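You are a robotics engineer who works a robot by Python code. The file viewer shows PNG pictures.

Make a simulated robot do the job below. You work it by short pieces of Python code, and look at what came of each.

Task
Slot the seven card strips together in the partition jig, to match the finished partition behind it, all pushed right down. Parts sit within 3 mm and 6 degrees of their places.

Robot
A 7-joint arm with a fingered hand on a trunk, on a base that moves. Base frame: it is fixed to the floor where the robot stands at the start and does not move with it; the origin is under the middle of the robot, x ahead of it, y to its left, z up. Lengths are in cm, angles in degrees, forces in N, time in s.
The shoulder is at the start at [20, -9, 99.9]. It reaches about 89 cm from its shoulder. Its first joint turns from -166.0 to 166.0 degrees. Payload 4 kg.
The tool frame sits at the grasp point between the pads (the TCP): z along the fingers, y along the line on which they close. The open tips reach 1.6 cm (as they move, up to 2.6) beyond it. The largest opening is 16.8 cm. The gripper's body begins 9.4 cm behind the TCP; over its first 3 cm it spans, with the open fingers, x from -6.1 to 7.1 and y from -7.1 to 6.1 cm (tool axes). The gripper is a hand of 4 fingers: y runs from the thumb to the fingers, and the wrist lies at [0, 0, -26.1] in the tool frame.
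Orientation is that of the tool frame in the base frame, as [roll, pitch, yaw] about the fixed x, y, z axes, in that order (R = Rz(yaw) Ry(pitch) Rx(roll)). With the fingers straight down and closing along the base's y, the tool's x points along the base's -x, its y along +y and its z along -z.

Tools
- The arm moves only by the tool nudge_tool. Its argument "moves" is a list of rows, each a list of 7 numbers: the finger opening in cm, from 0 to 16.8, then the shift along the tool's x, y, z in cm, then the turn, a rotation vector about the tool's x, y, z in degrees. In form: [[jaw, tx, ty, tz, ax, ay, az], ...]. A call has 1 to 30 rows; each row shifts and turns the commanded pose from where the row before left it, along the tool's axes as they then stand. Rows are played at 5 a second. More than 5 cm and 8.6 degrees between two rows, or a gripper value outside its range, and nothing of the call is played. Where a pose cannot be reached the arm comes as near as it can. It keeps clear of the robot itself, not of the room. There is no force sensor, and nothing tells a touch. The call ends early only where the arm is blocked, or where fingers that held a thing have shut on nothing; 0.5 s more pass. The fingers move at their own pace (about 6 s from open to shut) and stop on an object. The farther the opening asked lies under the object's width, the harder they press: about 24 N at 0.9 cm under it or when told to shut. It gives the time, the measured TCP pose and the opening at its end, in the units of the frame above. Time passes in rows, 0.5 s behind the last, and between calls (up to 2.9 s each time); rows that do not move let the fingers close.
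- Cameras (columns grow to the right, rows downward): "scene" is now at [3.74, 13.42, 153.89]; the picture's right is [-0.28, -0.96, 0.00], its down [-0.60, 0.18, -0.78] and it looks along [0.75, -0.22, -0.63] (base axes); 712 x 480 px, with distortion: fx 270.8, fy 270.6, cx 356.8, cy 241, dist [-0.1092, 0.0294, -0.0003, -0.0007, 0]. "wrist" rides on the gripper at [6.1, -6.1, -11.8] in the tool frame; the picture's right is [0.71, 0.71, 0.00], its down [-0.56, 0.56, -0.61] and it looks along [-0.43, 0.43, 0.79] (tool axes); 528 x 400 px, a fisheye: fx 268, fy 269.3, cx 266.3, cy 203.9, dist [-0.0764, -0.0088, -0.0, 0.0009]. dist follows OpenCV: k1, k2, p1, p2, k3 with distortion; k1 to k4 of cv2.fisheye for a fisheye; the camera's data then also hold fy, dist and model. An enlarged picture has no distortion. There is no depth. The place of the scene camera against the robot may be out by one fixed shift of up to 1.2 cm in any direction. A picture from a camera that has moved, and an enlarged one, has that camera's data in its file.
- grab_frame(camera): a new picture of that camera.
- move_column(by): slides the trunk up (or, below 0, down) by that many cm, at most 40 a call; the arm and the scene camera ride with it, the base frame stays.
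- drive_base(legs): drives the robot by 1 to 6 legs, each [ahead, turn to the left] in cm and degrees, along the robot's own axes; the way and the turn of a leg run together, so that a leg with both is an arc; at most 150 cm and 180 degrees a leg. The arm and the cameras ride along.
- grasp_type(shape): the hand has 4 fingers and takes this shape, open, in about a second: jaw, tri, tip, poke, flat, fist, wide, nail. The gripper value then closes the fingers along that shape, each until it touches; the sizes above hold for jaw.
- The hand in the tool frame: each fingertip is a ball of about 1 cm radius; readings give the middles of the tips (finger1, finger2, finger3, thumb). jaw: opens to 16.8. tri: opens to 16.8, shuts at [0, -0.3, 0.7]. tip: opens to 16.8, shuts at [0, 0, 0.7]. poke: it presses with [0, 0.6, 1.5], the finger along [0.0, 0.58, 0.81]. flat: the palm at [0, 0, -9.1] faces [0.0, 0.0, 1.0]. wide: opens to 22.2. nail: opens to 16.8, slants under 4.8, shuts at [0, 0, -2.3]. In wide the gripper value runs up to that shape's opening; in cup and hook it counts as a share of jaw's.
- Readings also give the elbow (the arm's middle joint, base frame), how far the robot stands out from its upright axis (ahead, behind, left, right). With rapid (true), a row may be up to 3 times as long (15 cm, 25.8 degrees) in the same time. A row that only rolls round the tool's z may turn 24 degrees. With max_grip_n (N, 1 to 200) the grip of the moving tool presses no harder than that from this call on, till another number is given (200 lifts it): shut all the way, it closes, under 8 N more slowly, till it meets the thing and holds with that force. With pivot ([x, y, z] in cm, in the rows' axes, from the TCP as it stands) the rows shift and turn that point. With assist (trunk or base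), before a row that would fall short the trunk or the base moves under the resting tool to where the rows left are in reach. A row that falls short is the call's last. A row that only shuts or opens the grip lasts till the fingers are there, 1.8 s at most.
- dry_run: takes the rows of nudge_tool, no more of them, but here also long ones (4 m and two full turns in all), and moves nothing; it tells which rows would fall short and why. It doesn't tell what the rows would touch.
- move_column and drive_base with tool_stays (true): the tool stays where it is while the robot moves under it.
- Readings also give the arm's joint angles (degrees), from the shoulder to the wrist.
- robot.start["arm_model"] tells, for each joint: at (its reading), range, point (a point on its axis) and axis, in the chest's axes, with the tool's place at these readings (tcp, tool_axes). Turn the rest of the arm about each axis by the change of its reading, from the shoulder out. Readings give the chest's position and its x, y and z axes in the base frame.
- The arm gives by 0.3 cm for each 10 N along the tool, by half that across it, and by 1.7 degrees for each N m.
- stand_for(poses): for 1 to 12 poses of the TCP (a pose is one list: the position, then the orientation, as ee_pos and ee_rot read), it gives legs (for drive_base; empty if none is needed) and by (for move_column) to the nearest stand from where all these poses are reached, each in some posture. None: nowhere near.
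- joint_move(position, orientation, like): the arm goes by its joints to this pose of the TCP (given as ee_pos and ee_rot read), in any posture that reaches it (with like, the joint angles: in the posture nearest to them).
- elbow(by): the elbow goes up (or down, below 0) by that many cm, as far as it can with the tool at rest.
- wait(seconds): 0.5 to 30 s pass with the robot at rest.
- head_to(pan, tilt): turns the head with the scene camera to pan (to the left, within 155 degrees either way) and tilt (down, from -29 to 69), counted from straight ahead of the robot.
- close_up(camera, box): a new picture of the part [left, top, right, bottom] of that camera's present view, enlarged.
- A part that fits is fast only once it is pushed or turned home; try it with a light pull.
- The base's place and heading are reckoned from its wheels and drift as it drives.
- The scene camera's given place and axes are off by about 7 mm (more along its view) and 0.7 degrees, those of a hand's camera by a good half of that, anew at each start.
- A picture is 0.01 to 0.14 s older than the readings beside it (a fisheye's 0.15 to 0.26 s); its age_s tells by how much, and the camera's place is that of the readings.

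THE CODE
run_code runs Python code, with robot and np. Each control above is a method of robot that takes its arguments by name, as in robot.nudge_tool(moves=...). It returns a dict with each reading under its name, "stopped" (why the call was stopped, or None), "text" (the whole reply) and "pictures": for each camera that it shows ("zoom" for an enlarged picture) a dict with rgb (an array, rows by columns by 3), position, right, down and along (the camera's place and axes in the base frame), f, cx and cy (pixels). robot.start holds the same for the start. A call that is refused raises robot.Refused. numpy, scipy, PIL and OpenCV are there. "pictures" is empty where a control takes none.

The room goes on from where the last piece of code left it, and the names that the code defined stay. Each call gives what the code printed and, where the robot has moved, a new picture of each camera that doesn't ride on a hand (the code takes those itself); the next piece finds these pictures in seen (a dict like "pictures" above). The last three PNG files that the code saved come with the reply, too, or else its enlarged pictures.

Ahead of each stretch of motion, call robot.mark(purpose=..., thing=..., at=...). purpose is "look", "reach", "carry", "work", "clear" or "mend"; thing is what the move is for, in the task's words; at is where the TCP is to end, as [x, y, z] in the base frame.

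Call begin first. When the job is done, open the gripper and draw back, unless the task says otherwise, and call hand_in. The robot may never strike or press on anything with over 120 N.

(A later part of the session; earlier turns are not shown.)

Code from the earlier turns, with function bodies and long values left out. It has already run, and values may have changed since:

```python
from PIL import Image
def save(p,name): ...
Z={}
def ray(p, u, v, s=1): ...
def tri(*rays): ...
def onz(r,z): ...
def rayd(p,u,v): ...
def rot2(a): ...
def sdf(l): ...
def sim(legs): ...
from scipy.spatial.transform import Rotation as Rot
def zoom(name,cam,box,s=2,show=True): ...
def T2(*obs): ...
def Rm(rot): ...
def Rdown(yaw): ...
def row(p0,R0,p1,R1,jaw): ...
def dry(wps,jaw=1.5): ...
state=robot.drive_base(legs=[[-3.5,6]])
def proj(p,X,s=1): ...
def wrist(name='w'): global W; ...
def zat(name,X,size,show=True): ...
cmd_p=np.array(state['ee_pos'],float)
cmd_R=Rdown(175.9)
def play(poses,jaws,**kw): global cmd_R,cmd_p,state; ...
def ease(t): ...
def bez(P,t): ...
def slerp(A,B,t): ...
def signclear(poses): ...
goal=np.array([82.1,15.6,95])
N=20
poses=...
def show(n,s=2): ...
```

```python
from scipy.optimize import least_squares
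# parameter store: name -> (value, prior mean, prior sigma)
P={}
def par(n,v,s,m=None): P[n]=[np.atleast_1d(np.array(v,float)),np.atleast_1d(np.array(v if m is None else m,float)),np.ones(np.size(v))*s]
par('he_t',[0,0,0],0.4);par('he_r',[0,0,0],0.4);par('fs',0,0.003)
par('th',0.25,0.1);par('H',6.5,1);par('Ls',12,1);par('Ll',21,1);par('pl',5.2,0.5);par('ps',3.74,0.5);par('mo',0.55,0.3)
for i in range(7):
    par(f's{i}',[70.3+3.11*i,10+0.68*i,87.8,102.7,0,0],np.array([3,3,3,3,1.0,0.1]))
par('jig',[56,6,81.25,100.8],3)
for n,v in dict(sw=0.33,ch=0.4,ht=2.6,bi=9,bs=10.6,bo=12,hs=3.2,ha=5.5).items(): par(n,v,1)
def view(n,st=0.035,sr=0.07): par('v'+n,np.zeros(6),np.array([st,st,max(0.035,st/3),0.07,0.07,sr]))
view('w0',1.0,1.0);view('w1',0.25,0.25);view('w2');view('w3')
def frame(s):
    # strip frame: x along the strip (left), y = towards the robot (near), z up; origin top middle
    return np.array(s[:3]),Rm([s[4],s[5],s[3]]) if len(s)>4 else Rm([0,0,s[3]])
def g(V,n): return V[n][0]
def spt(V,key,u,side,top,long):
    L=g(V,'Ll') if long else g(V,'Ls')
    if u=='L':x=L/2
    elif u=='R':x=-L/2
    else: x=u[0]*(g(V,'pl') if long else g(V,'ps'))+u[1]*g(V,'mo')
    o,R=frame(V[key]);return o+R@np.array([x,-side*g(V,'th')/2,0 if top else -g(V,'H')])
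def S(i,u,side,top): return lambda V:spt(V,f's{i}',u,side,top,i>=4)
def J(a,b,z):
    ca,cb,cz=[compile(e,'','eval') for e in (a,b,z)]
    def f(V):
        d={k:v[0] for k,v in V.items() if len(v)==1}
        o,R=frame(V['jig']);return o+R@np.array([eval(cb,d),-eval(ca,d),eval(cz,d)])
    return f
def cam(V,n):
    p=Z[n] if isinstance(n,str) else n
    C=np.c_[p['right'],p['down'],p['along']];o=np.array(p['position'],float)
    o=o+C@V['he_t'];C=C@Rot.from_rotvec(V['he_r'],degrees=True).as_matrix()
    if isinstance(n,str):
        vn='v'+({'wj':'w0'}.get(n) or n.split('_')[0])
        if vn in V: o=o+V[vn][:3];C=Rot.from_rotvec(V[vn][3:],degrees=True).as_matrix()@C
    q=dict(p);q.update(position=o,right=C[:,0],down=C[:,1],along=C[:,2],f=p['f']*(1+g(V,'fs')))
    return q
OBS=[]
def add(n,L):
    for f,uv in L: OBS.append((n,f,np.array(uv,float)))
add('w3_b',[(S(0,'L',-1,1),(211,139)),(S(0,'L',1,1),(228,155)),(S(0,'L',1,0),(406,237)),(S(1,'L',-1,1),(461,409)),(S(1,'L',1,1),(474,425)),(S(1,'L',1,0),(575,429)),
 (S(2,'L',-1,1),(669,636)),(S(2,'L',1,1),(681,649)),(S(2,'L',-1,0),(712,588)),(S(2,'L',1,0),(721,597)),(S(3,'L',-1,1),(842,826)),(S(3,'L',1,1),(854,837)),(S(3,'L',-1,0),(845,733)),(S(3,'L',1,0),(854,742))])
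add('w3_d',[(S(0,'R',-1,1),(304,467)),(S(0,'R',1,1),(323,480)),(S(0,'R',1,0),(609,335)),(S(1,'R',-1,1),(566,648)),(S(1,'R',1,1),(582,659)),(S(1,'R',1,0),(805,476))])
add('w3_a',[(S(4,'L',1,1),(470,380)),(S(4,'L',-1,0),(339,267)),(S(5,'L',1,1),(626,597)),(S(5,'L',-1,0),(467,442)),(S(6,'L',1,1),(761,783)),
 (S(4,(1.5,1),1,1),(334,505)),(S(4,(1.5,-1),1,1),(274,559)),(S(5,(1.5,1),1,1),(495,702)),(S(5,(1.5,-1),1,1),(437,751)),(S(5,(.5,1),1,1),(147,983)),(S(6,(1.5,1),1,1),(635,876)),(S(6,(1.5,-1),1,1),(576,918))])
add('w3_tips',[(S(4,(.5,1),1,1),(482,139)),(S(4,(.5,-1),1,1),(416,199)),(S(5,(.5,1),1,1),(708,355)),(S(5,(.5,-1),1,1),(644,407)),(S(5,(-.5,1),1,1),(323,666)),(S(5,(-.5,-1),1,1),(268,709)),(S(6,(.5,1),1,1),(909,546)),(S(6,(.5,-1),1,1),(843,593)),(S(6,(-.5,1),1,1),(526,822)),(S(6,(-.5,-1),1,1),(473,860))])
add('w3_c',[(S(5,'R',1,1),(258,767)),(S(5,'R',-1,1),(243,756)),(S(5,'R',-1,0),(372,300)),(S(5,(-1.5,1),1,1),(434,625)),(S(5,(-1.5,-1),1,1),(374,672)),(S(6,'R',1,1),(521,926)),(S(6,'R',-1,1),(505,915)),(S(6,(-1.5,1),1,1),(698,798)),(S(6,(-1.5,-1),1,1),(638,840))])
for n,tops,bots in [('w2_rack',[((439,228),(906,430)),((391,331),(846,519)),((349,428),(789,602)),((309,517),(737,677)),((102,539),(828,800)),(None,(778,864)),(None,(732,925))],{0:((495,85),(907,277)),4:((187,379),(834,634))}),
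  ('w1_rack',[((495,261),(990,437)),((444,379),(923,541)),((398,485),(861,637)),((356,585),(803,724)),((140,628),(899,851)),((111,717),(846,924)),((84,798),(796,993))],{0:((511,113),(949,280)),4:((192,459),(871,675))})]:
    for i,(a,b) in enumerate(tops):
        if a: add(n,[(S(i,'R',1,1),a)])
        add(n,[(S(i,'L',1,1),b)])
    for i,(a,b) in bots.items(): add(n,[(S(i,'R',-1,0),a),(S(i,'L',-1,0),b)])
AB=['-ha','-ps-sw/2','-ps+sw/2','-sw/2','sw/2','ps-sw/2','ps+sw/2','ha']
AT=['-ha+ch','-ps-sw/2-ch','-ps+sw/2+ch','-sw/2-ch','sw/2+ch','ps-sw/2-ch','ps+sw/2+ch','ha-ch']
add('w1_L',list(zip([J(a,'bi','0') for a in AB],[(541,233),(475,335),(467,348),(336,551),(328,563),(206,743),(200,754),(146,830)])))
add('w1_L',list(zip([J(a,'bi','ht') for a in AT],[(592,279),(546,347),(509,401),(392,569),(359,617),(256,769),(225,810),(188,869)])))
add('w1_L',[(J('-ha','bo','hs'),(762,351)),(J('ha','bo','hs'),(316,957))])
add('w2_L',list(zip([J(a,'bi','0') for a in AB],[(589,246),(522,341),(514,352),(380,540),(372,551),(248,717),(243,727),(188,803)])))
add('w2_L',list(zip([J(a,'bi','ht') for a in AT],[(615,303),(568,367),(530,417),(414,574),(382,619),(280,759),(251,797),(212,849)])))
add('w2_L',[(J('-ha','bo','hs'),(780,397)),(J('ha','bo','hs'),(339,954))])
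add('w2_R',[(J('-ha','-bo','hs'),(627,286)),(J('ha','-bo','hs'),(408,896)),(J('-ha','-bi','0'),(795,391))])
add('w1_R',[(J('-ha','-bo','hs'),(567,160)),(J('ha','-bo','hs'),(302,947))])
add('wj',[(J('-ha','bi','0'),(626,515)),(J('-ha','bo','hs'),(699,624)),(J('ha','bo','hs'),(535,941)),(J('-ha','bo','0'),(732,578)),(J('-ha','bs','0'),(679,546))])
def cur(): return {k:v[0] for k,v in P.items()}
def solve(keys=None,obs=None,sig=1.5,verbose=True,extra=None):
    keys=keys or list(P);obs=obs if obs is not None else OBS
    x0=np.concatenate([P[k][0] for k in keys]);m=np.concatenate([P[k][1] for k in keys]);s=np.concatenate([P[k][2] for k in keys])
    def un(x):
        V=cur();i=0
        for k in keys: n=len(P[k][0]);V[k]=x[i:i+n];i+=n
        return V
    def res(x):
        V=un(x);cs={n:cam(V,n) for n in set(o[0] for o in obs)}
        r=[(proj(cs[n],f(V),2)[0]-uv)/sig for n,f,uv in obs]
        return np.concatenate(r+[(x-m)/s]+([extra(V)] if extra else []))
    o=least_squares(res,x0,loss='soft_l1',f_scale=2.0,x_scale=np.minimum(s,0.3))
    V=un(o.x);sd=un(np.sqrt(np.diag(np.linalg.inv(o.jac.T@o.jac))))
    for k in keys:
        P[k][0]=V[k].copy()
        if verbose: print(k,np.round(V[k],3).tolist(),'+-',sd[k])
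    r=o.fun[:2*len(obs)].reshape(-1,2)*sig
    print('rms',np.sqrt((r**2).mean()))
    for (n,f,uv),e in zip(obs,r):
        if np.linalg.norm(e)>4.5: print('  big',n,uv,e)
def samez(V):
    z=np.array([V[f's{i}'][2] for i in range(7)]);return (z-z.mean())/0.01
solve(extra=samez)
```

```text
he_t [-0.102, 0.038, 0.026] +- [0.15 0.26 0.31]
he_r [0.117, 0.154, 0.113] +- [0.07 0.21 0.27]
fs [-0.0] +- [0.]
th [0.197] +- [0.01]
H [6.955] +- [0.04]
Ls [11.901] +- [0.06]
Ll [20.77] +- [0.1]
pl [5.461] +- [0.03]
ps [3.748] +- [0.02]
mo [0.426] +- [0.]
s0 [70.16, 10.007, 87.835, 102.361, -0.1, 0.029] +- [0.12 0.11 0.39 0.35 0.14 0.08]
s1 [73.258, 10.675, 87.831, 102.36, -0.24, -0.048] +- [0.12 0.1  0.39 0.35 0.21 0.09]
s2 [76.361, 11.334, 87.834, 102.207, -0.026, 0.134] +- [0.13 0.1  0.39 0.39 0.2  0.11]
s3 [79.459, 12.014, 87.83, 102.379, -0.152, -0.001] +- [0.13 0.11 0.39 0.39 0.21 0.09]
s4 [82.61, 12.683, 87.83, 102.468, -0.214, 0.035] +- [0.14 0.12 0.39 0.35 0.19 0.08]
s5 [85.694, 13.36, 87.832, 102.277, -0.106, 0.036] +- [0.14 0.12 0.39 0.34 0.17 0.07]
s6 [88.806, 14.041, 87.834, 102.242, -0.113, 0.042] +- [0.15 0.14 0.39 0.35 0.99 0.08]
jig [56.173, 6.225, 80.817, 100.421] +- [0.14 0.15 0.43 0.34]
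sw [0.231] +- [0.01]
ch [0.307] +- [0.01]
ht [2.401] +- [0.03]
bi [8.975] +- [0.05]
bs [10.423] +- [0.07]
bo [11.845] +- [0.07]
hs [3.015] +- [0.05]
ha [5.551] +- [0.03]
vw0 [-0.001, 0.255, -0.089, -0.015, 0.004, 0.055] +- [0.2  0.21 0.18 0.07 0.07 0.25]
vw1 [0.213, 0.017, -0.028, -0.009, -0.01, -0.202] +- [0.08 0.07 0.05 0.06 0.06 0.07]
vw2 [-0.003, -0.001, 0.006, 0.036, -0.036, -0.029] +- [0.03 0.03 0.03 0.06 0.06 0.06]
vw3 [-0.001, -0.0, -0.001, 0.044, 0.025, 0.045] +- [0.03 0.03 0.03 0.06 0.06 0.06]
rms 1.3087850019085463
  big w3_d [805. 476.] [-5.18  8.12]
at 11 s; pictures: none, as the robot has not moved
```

```python
from PIL import ImageDraw
# nominal camera mount in the tool frame
def toolpose(p):
    return np.array(p['ee_pos']),Rm(p['ee_rot'])
Cs=[];ts=[]
for n in ('w1_L','w2_L','w3_a'):
    p=Z[n];o,R=toolpose(p);Cs.append(R.T@np.c_[p['right'],p['down'],p['along']]);ts.append(R.T@(p['position']-o))
print(np.round(np.array(ts),3).tolist(),np.round(np.mean(Cs,0),4).tolist())
def overlay(n,polys=(),spheres=(),out=None,s=2):
    c=cam(cur(),n);im=Image.fromarray(Z[n]['rgb']);im=im.resize((im.width*s,im.height*s),Image.LANCZOS);d=ImageDraw.Draw(im)
    for pl in polys:
        uv=proj(c,np.array(pl),s);d.line([tuple(x) for x in uv],fill=(255,0,0),width=1)
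    for X,r in spheres:
        v=X-c['position'];D=np.linalg.norm(v);v/=D;a=np.cross(v,[0,0,1]);a/=np.linalg.norm(a);b=np.cross(v,a);t=np.linspace(0,2*np.pi,60)
        rr=r*D/np.sqrt(D*D-r*r)
        uv=proj(c,X+rr*(np.outer(np.cos(t),a)+np.outer(np.sin(t),b)),s);d.line([tuple(x) for x in uv],fill=(255,255,0),width=1)
    im.save((out or n)+'.png')
o,R=toolpose(Z['w3_tips'])
sp=[(o+R@t,0.95) for t in Z['w3_tips']['tips']]
overlay('w3_tips',spheres=[sp[1],sp[3]])
zoom('w3_f1','wrist',[415,30,480,95],show=False);overlay('w3_f1',spheres=[sp[0]])
show('w3_sign')
V=cur()
print('sign corners',onz(ray(cam(V,'w3_d'),550,650,2),80.1),onz(ray(cam(V,'w3_c'),520,617,2),80.1),onz(ray(cam(V,'w3_c'),205,377,2),80.1))
```

```text
[[6.268, -6.188, -11.822], [6.304, -6.187, -11.759], [6.205, -6.266, -11.958]] [[0.7079, -0.5575, -0.4337], [0.7063, 0.5587, 0.4347], [-0.0001, -0.6141, 0.7892]]
sign corners [74.26 -1.69 80.1 ] [93.16  0.96 80.1 ] [88.06  0.25 80.1 ]
at 11 s; pictures: w3_tips.png, w3_f1.png, w3_sign.png
```

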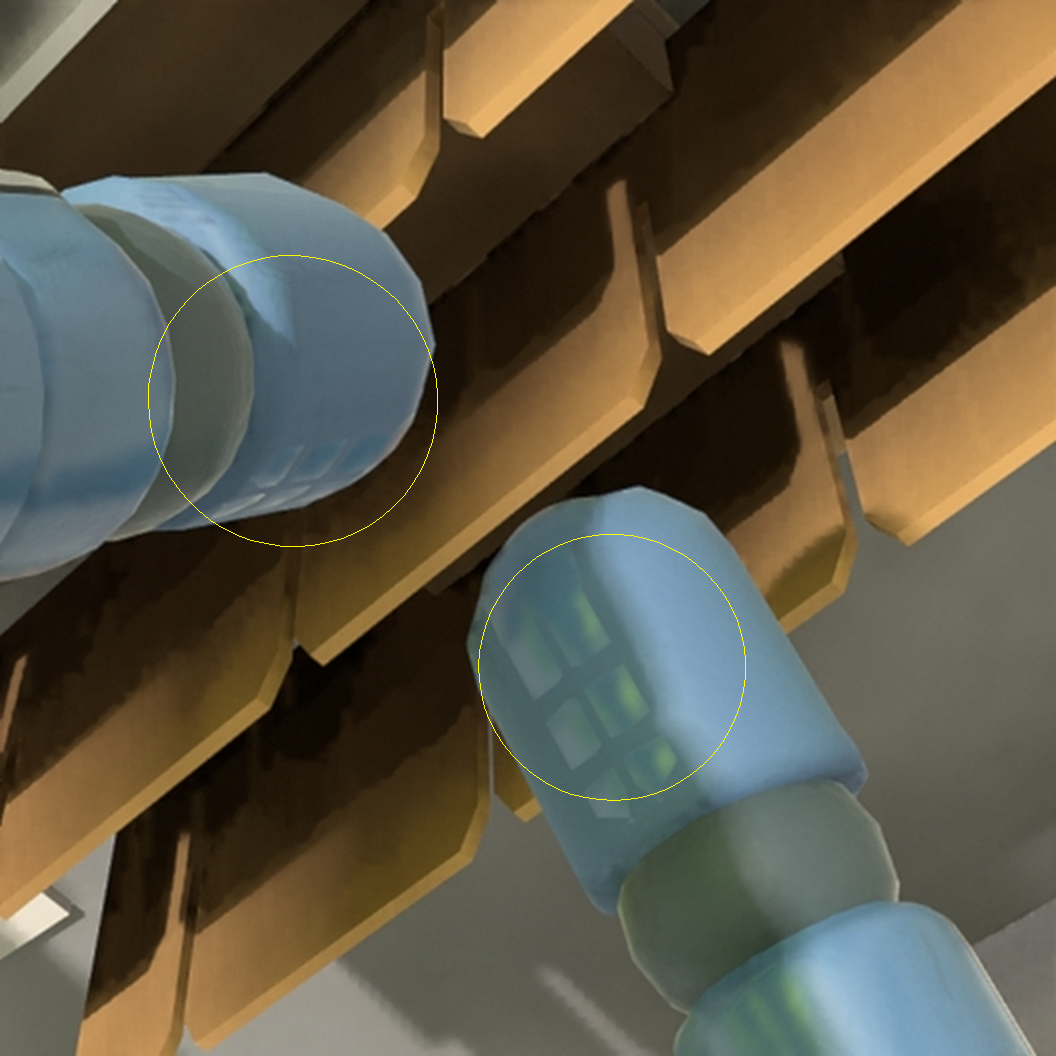

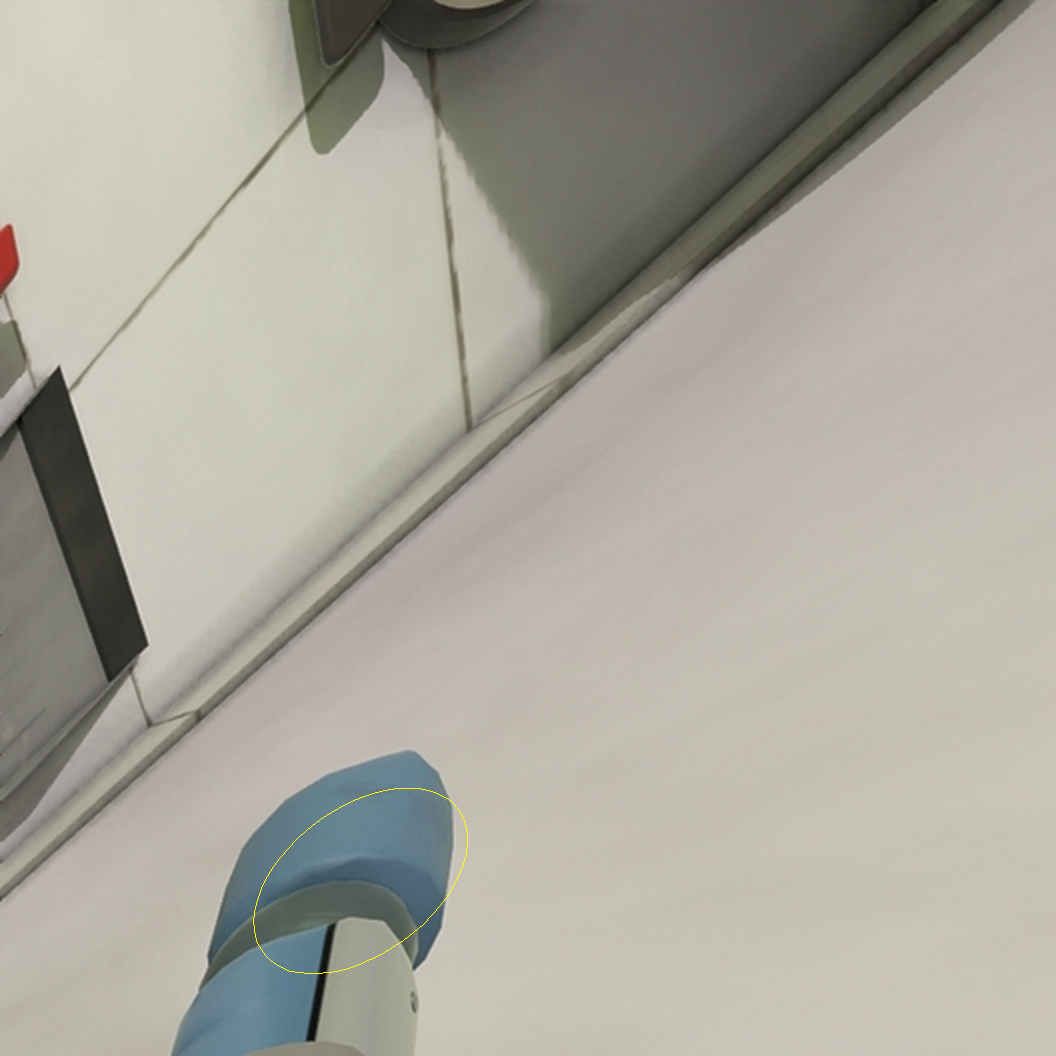

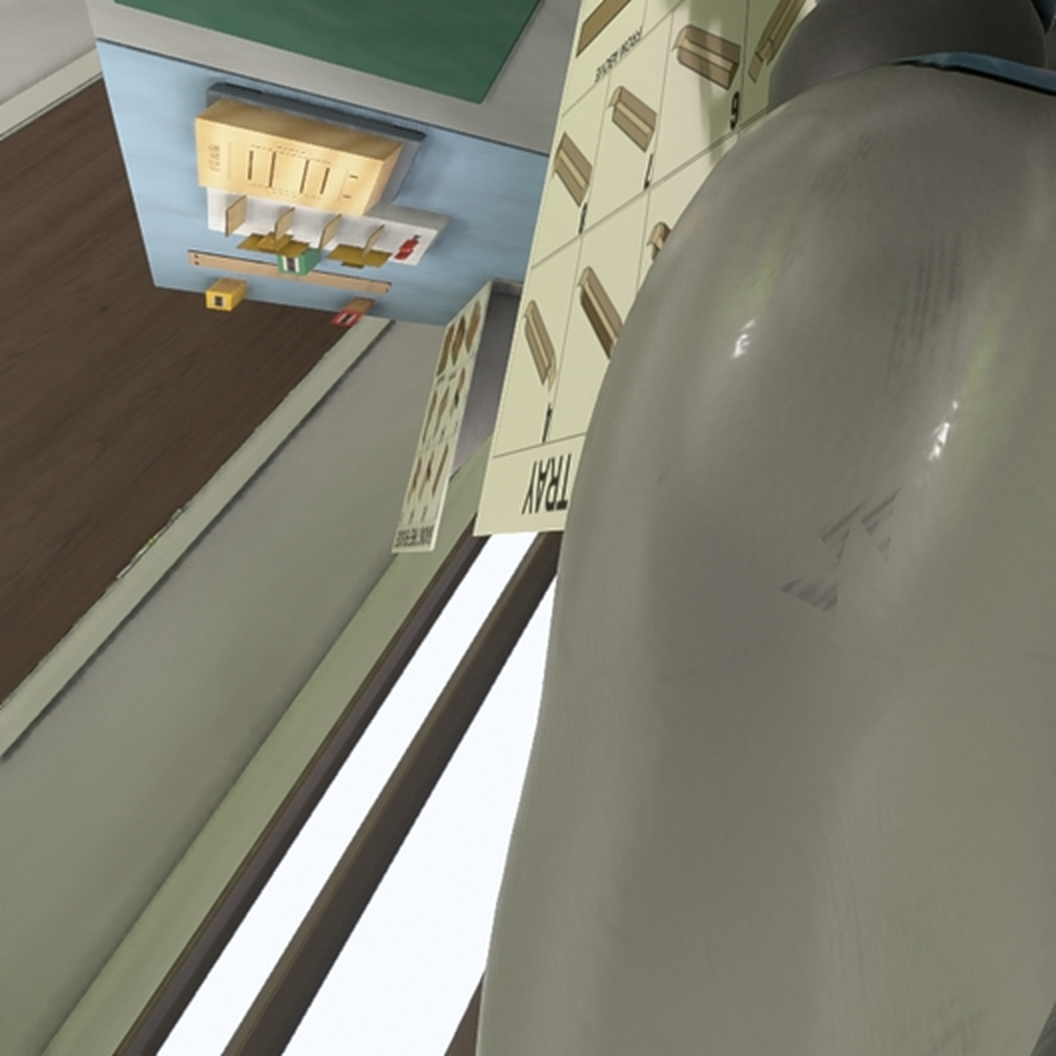

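```python
CM=np.c_[np.array([1,1,0])/2**.5,np.array([-0.5581,0.5581,-0.6141]),np.array([-0.4342,0.4342,0.7892])]
u_,s_,v_=np.linalg.svd(CM);CM=u_@v_
TM=np.array([6.15,-6.15,-11.83])
def tool_from_cam(p):
    C=np.c_[p['right'],p['down'],p['along']];R=C@CM.T;return np.array(p['position'])-R@TM,R
for n in ('wj','w1_L','w2_L','w3_a'):
    o,R=tool_from_cam(Z[n]);print(n,o,Rot.from_matrix(R).as_euler('xyz',degrees=True),Z[n].get('ee_pos'),Z[n].get('ee_rot'))
def toolcam(V,n):
    p=dict(Z[n]);p.update(position=TM,right=CM[:,0],down=CM[:,1],along=CM[:,2]);return cam(V,p)
def fingers(V):
    c=toolcam(V,'w3_tips')
    return np.r_[(proj(c,[0,-1.56,0.66],2)[0]-[280,352])/15,(proj(c,[0,1.56,0.66],2)[0]-[605,628])/15]
OBS[:]=[o for o in OBS if not(o[0]=='w3_d' and o[2][0]==805)]
ex=lambda V:np.r_[samez(V),fingers(V)]
solve(extra=ex,verbose=False)
V=cur()
for k in ['he_t','he_r','jig','H']+[f's{i}' for i in range(7)]: print(k,V[k])
c=toolcam(V,'w3_tips')
def onx(r,x=0): o,d=r;return o+d*(x-o[0])/d[0]
for uv in [(280,352),(605,628),(85,370),(757,912)]: print(uv,onx(ray(c,*uv,2)))
Wt=dict(W);Wt.update(position=c['position'],right=c['right'],down=c['down'],along=c['along'])
print('pip',onx(rayd(Wt,373/2,312/2),1.2))
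```

```text
wj [ 33.47  19.4  111.65] [179.99  -0.01 179.9 ] None None
w1_L [ 60.92   0.14 111.5 ] [179.94  -0.03 170.05] [ 61.08   0.14 111.53] [179.9   0.1 169.9]
w2_L [ 55.99   4.27 111.47] [179.99  -0.01 175.91] [ 56.14   4.28 111.53] [180.   -0.1 175.8]
w3_a [81.82 15.63 95.03] [-179.74    0.12  102.63] [81.94 15.61 94.89] [-179.7    0.1  102.7]
rms 1.1572088683460797
he_t [-0.03  0.3  -0.16]
he_r [0.12 0.03 0.28]
jig [ 56.23   6.31  81.11 100.21]
H [6.93]
s0 [ 70.23  10.04  88.13 102.15  -0.1    0.02]
s1 [ 73.33  10.69  88.13 102.15  -0.17   0.04]
s2 [ 76.44  11.34  88.13 102.01  -0.01   0.12]
s3 [ 79.54  12.01  88.13 102.18  -0.11  -0.01]
s4 [ 82.69  12.67  88.13 102.25  -0.14   0.04]
s5 [ 85.78  13.33  88.13 102.07  -0.05   0.01]
s6 [ 88.89  14.01  88.13 102.03  -0.11   0.03]
(280, 352) [ 0.   -1.59  0.73]
(605, 628) [0.   1.56 0.64]
(85, 370) [-0.   -2.95 -1.12]
(757, 912) [ 0.    2.9  -1.29]
pip [ 1.2  -5.13 -4.16]
at 11 s; pictures: none, as the robot has not moved
```

```python
def line(goal,N,R=None,via=()):
    R=cmd_R if R is None else R
    return [(bez([cmd_p,*via,goal],ease(i/N)),slerp(cmd_R,R,ease(i/N))) for i in range(1,N+1)]
def udir(y): return np.array([np.cos(np.radians(y)),np.sin(np.radians(y)),0])
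V=cur();s=V['s4']
G=s[:3]+1.3*udir(s[3]);print(G)
off=np.array([0.25,-0.02,0])
goal=G+off;goal[2]=90.0
play(line(goal,6,Rdown(102.25),via=[goal+[0,0,3]]),0.7)
wrist('w');zoom('w4_tips','wrist',[215,130,335,250]);view('w4',0.06)
print(tool_from_cam(Z['w4_tips'])[0])
def strip_poly(V,key,long,side,o=None,R=None):
    L=g(V,'Ll') if long else g(V,'Ls');H=g(V,'H');mo=g(V,'mo');w=0.115
    cs=np.array([-1.5,-.5,.5,1.5])*g(V,'pl') if long else np.array([-1,0,1])*g(V,'ps')
    pts=[(-L/2,0)]
    for c in cs: pts+=[(c-mo,0),(c-w,-0.5),(c-w,-H/2),(c+w,-H/2),(c+w,-0.5),(c+mo,0)]
    pts+=[(L/2,0),(L/2,-H),(-L/2,-H),(-L/2,0)]
    if not long: pts=[(x,-H-z) for x,z in pts]
    if o is None: o,R=frame(V[key])
    return [o+R@np.array([x,-side*g(V,'th')/2,z]) for x,z in pts]
overlay('w4_tips',[strip_poly(V,f's{i}',True,sd) for i in (4,5) for sd in (1,)])
```

```text
[82.41 13.94 88.13]
t 12.9 stopped None pos [82.41, 14.03, 90.04] rot [-179.9, -0.2, 102.3] w 0.81 err [-0.25  0.11  0.04] [0.17 0.14 0.05]
  tips [[11.97, -0.03, -0.94], [0.0, 0.71, 0.4], [-12.1, 0.0, -0.97], [-0.04, -1.0, 0.53]] q [15.4, -58.7, 52.1, 55.2, -0.9, 72.6, 27.8] chest z 108.0
[82.37 13.98 90.05]
at 13 s; pictures: scene, w.png, w4_tips.png
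```

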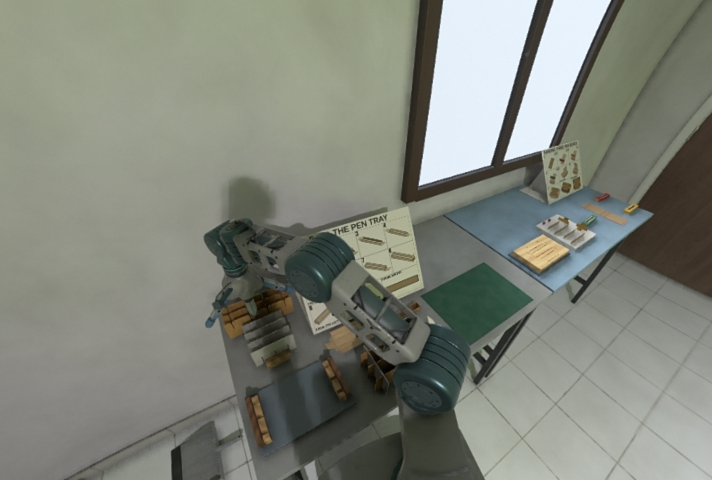

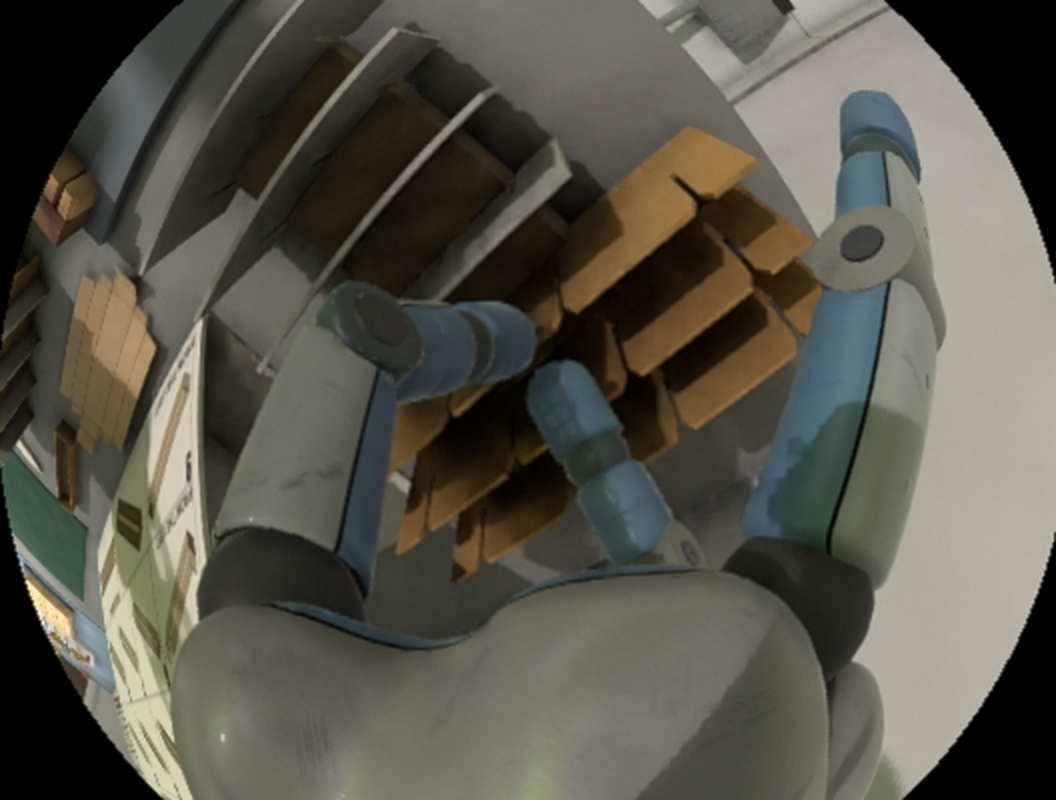

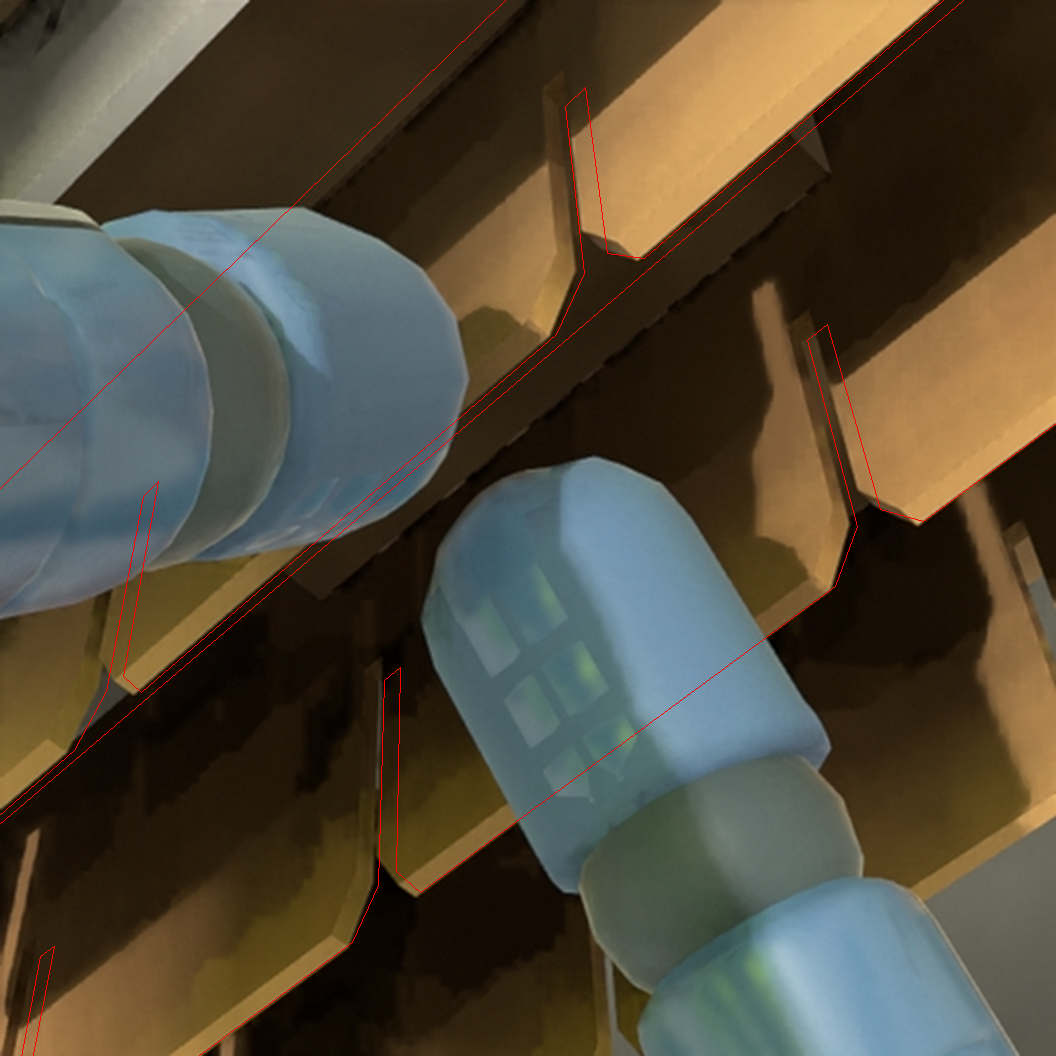

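```python
state=robot.wait(seconds=0.5)
print(state['text'])
zoom('w4_tips2','wrist',[215,130,335,250]);
print(tool_from_cam(Z['w4_tips2'])[0])
```

```text
clock: 13.4
ee_pos: [82.43, 14.03, 90.05]
ee_rot: [180.0, -0.2, 102.3]
width: 0.65
shape: tip
fingertips: [[12.38, -0.06, -1.14], [0.01, 1.3, 0.57], [-12.43, -0.02, -1.21], [0.03, -1.14, 0.69]]
joint angles: [15.4, -58.7, 52.1, 55.2, -0.9, 72.6, 27.9]
elbow: [60.43, -4.25, 121.1]
trunk travel left (down, up): [-56.3, 2.7]
robot x, y, heading: [21.08, -12.36, -4.2]
stands out: [65.7, 25.9, 44.4, 26.7]
chest position: [21.22, -12.66, 108.0]
chest axes: [[0.9975, -0.0708, -0.0001], [0.0708, 0.9975, -0.0001], [0.0001, 0.0001, 1.0]]
head pan, tilt: [-16.5, 38.7]
[82.39 13.99 90.07]
at 13 s; pictures: scene, w4_tips2.png
```

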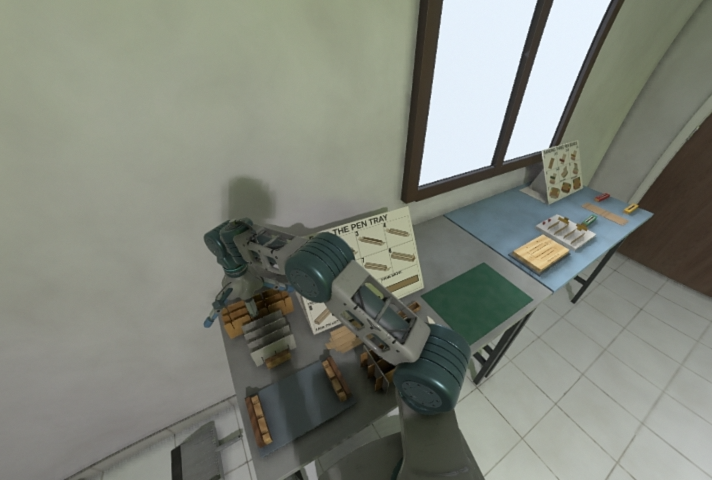

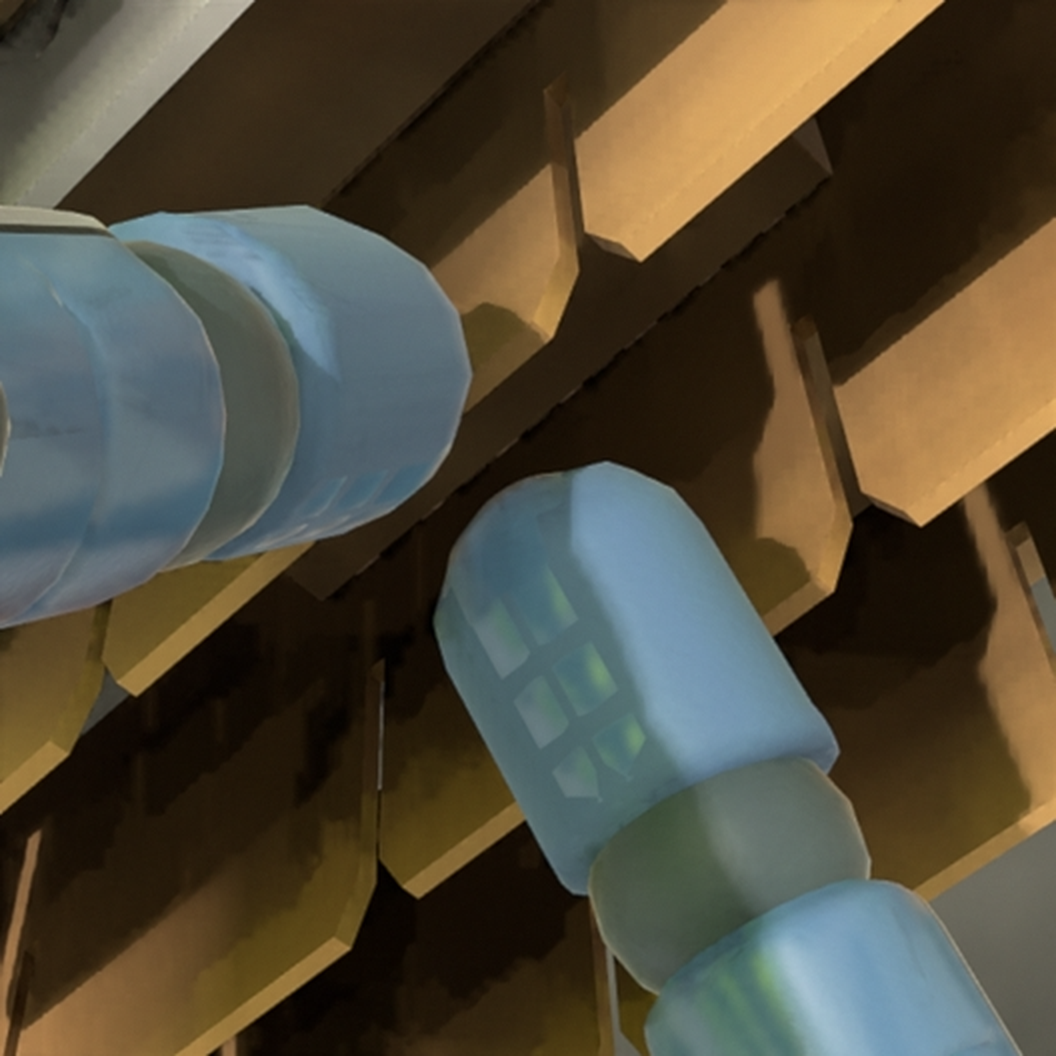

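```python
goal=cmd_p+[-0.03,0,-2.1]
ps=line(goal,5)
play(ps+[ps[-1]]*2,[0.7]*6+[0])
wrist('w');zoom('w5_tips','wrist',[215,130,335,250]);view('w5',0.06)
print(tool_from_cam(Z['w5_tips'])[0])
overlay('w5_tips',[strip_poly(V,f's{i}',i>3,sd) for i in (3,4,5) for sd in (1,)])
```

```text
t 15.5 stopped None pos [82.62, 14.08, 87.92] rot [180.0, -0.2, 102.3] w 0.0 err [-0.01  0.16  0.02] [0.2  0.04 0.05]
  tips [[12.02, 0.02, -0.94], [-0.01, 0.75, 0.66], [-12.03, -0.01, -1.08], [0.04, -0.71, 0.47]] q [15.8, -59.1, 53.8, 56.2, -0.8, 69.9, 27.7] chest z 108.0
[82.55 13.97 88.04]
at 16 s; pictures: scene, w.png, w5_tips.png
```

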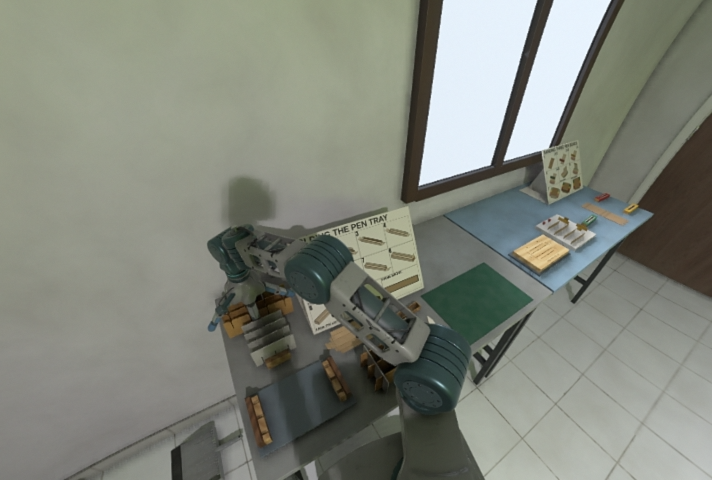

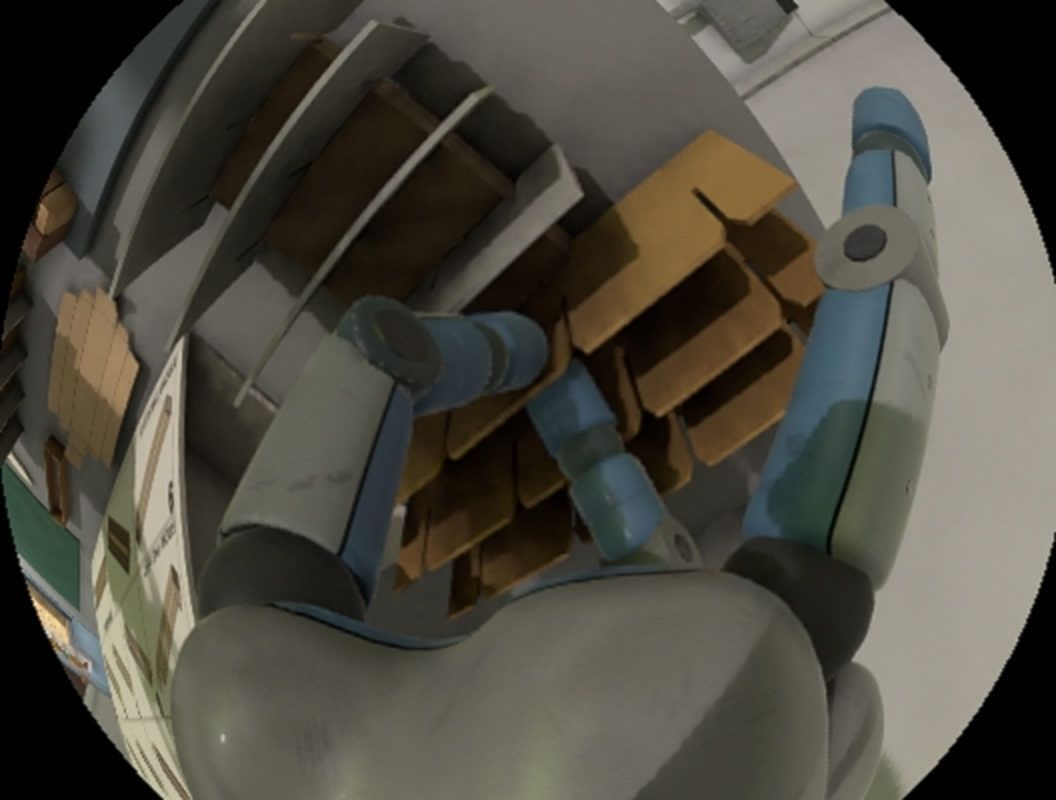

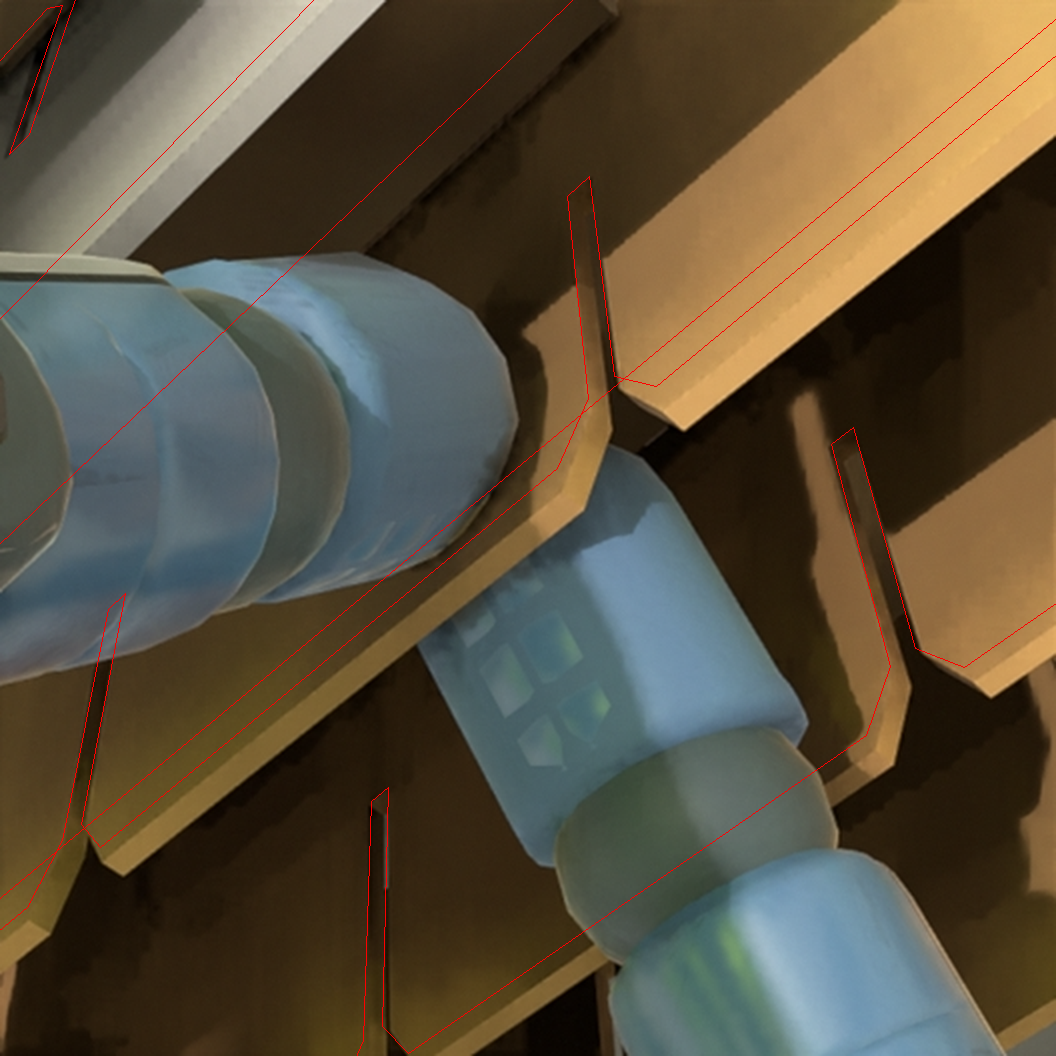

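```python
zoom('w5_a','wrist',[300,50,430,180],show=False);zoom('w5_b','wrist',[170,0,300,130],show=False)
robot.mark(purpose='carry',thing='first long card strip',at=[59.7,8.3,88])
goal=cmd_p+[-0.1,0.5,9]
play(line(goal,10,via=[cmd_p+[0,0,3],cmd_p+[0,0,6]]),0)
wrist('w');zoom('w6_tips','wrist',[195,130,325,260]);zoom('w6_a','wrist',[300,50,430,180]);view('w6',0.12)
print(tool_from_cam(Z['w6_tips'])[0])
```

```text
t 18.0 stopped None pos [82.35, 14.53, 96.86] rot [-179.8, 0.1, 102.3] w 0.0 err [-0.18  0.11 -0.04] [-0.14  0.17  0.05]
  tips [[10.53, 0.02, 0.12], [-0.01, 0.75, 0.66], [-10.87, 0.03, -0.08], [0.04, -0.71, 0.47]] q [10.4, -53.5, 46.9, 50.3, -0.2, 83.1, 26.8] chest z 107.66
[82.35 14.44 96.89]
at 18 s; pictures: scene, w.png, w6_tips.png, w6_a.png
```

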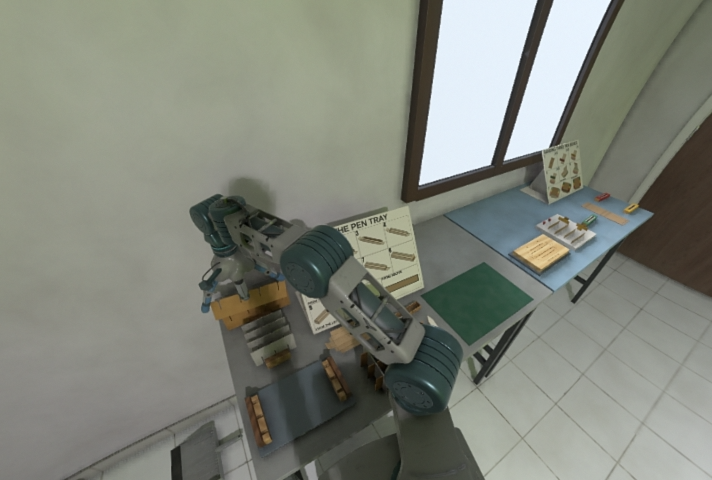

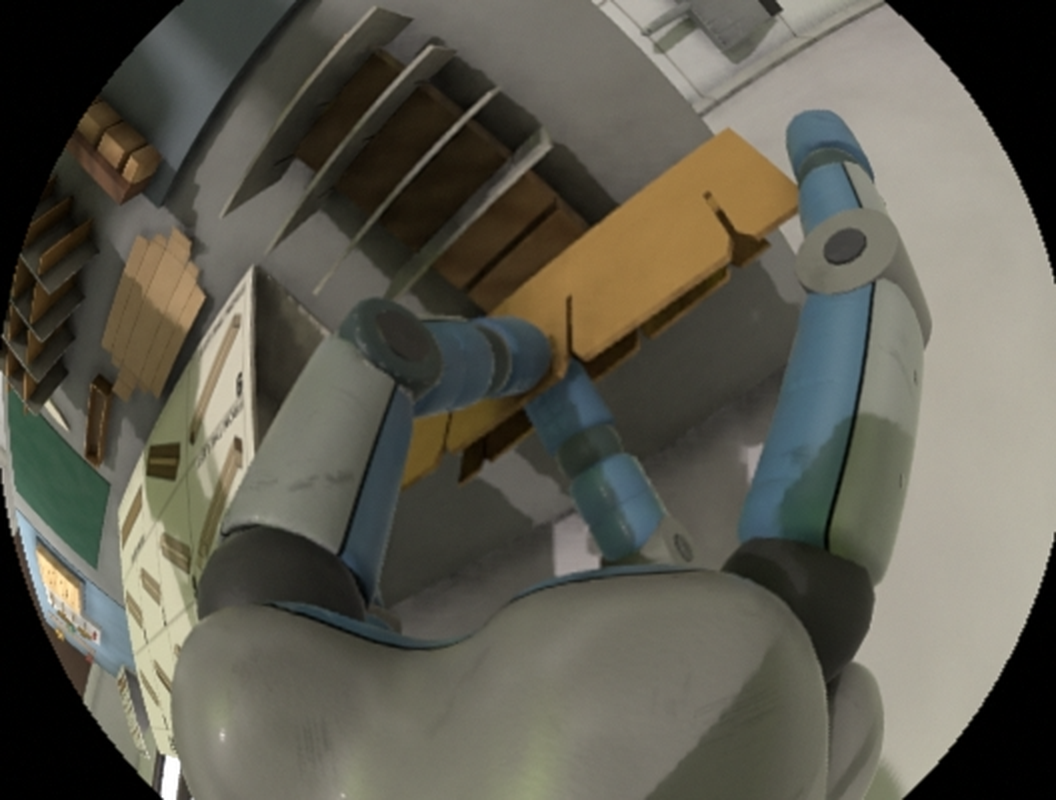

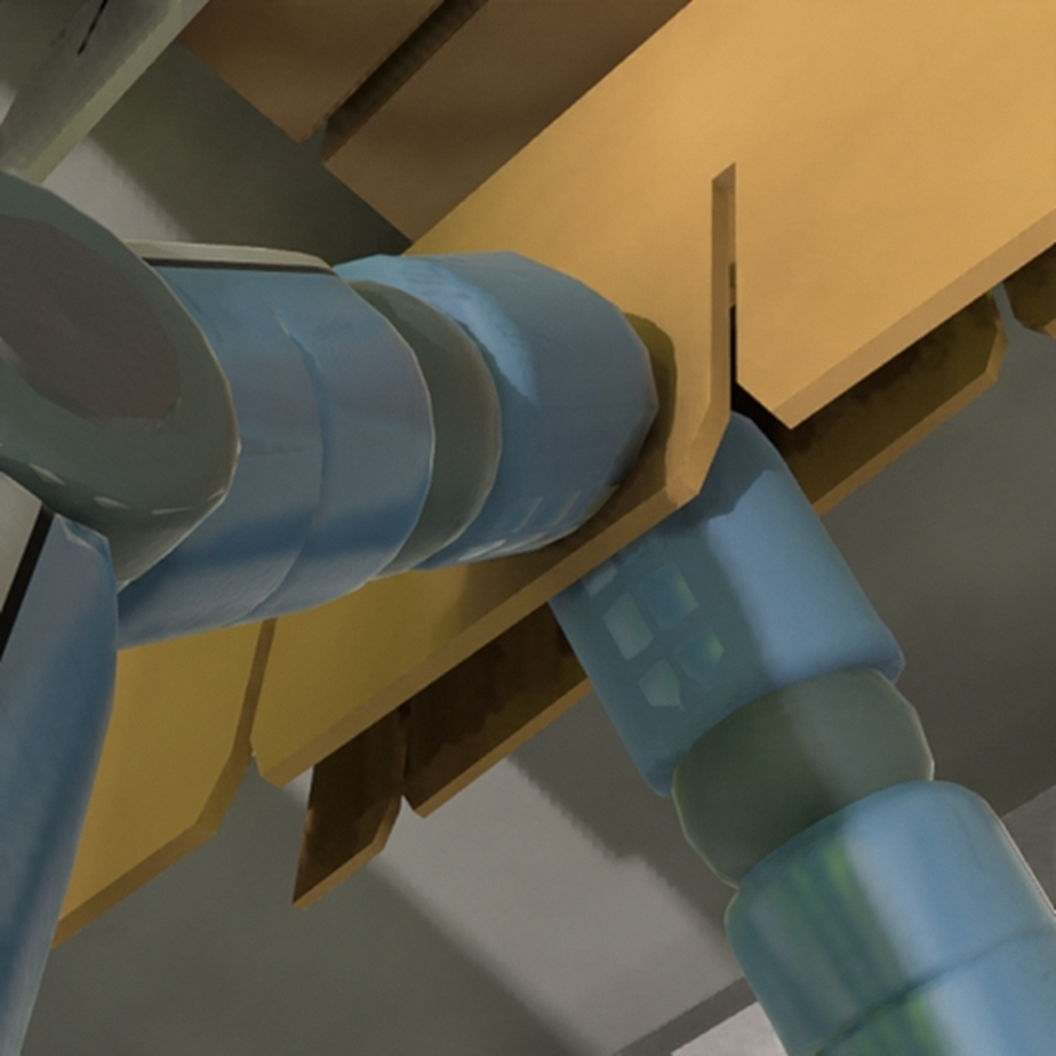

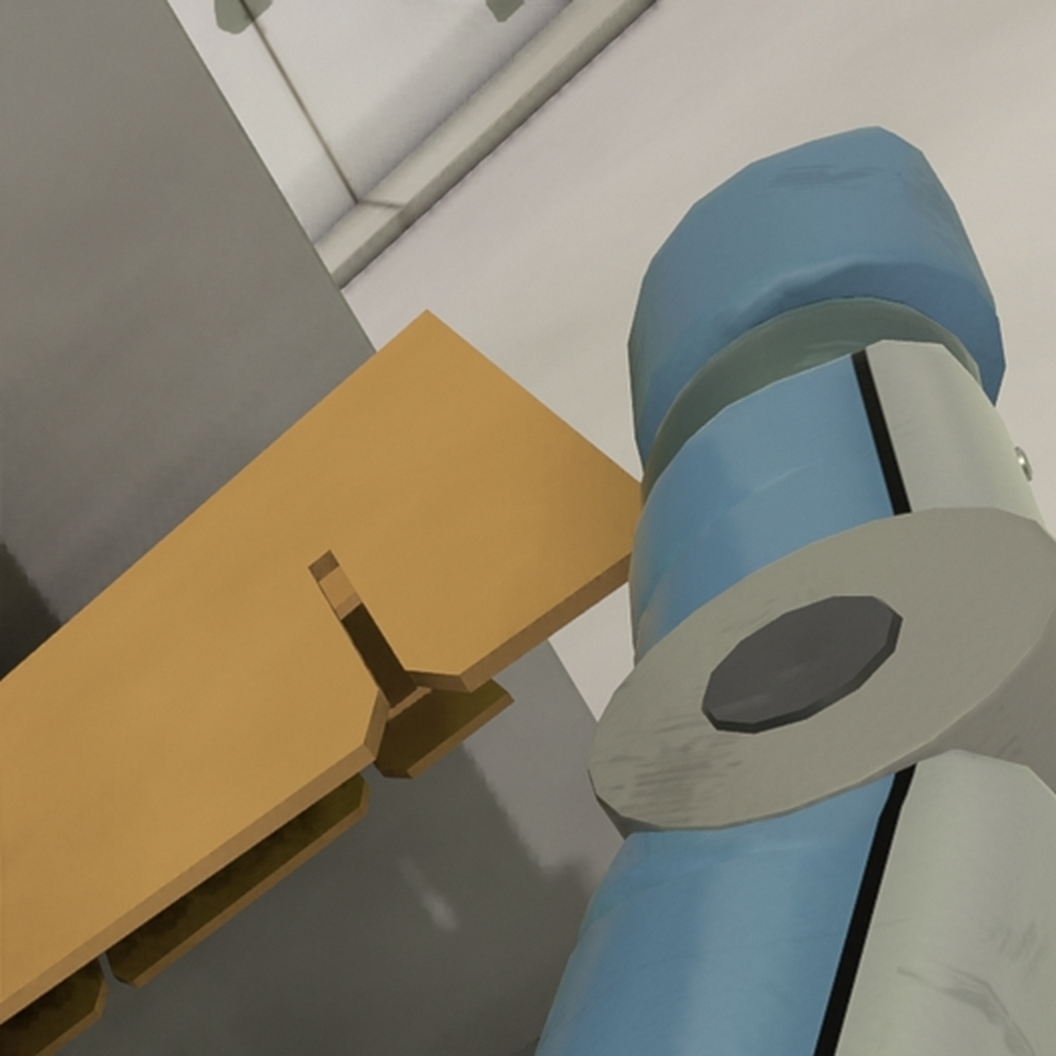

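```python
par('w',0.115,0.05);par('sd',3.55,0.3);par('cv',0.5,0.3)
def lp(V,key,x,side,z):
    o,R=frame(V[key]);return o+R@np.array([x,-side*g(V,'th')/2,z])
def Q(key,x,side,z):
    cx,cz=compile(x,'','eval'),compile(z,'','eval')
    def f(V):
        d={k:v[0] for k,v in V.items() if len(v)==1}
        return lp(V,key,eval(cx,d),side,eval(cz,d))
    return f
def held(key,n,du=-1.3):
    o,R=tool_from_cam(Z[n]);yaw=np.degrees(np.arctan2(R[1,0],R[0,0]))%360
    par(key,[*(o+R@np.array([du,0,-0.2])),yaw,0,0],np.array([2,2,2,10,10,10]))
def inhand(key,n):
    V=cur();o,R=tool_from_cam(Z[n]);v=V['v'+n.split('_')[0]]
    c=np.array(Z[n]['position']);D=Rot.from_rotvec(v[3:],degrees=True).as_matrix();o=c+v[:3]+D@(o-c);R=D@R
    so,sR=frame(V[key]);t=R.T@(so-o);Rr=R.T@sR
    print('in hand',t,Rot.from_matrix(Rr@np.diag([1,-1,-1])).as_rotvec(degrees=True));return t,Rr
held('h6','w6_a');n0=len(OBS)
add('w6_a',[(Q('h6','Ll/2',-1,'-H'),(427,309)),(Q('h6','1.5*pl+w',-1,'-sd'),(329,549)),(Q('h6','1.5*pl-w',-1,'-sd'),(308,567)),(Q('h6','1.5*pl+mo',1,'0'),(469,692)),(Q('h6','1.5*pl-mo',1,'0'),(374,761)),(Q('h6','1.5*pl+mo',-1,'0'),(457,675)),(Q('h6','1.5*pl-mo',-1,'0'),(362,744)),(Q('h6','1.5*pl+w',-1,'-cv'),(407,671))])
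add('w6_tips',[(Q('h6','.5*pl+w',-1,'-sd'),(735,162)),(Q('h6','.5*pl-w',-1,'-sd'),(712,180)),(Q('h6','.5*pl+mo',1,'0'),(791,429)),(Q('h6','.5*pl-mo',1,'0'),(695,496)),(Q('h6','.5*pl+w',-1,'-cv'),(737,382)),(Q('h6','-.5*pl+mo',1,'0'),(281,789)),(Q('h6','-.5*pl-mo',1,'0'),(216,836)),(Q('h6','-.5*pl-mo',-1,'0'),(198,822))])
solve(keys=['h6','w','sd','cv'],obs=OBS[n0:]);inhand('h6','w6_a')
zoom('s6_hand','scene',[225,255,315,325]);zoom('w6_f3','wrist',[170,270,230,330]);
```

```text
h6 [82.802, 13.062, 97.056, 102.018, 1.927, -6.019] +- [0.01 0.   0.01 0.07 0.14 0.08]
w [0.127] +- [0.01]
sd [3.519] +- [0.02]
cv [0.59] +- [0.02]
rms 0.9266807615228005
in hand [-1.44  0.14 -0.16] [1.73 6.14 0.22]
at 18 s; pictures: s6_hand.png, w6_f3.png
```

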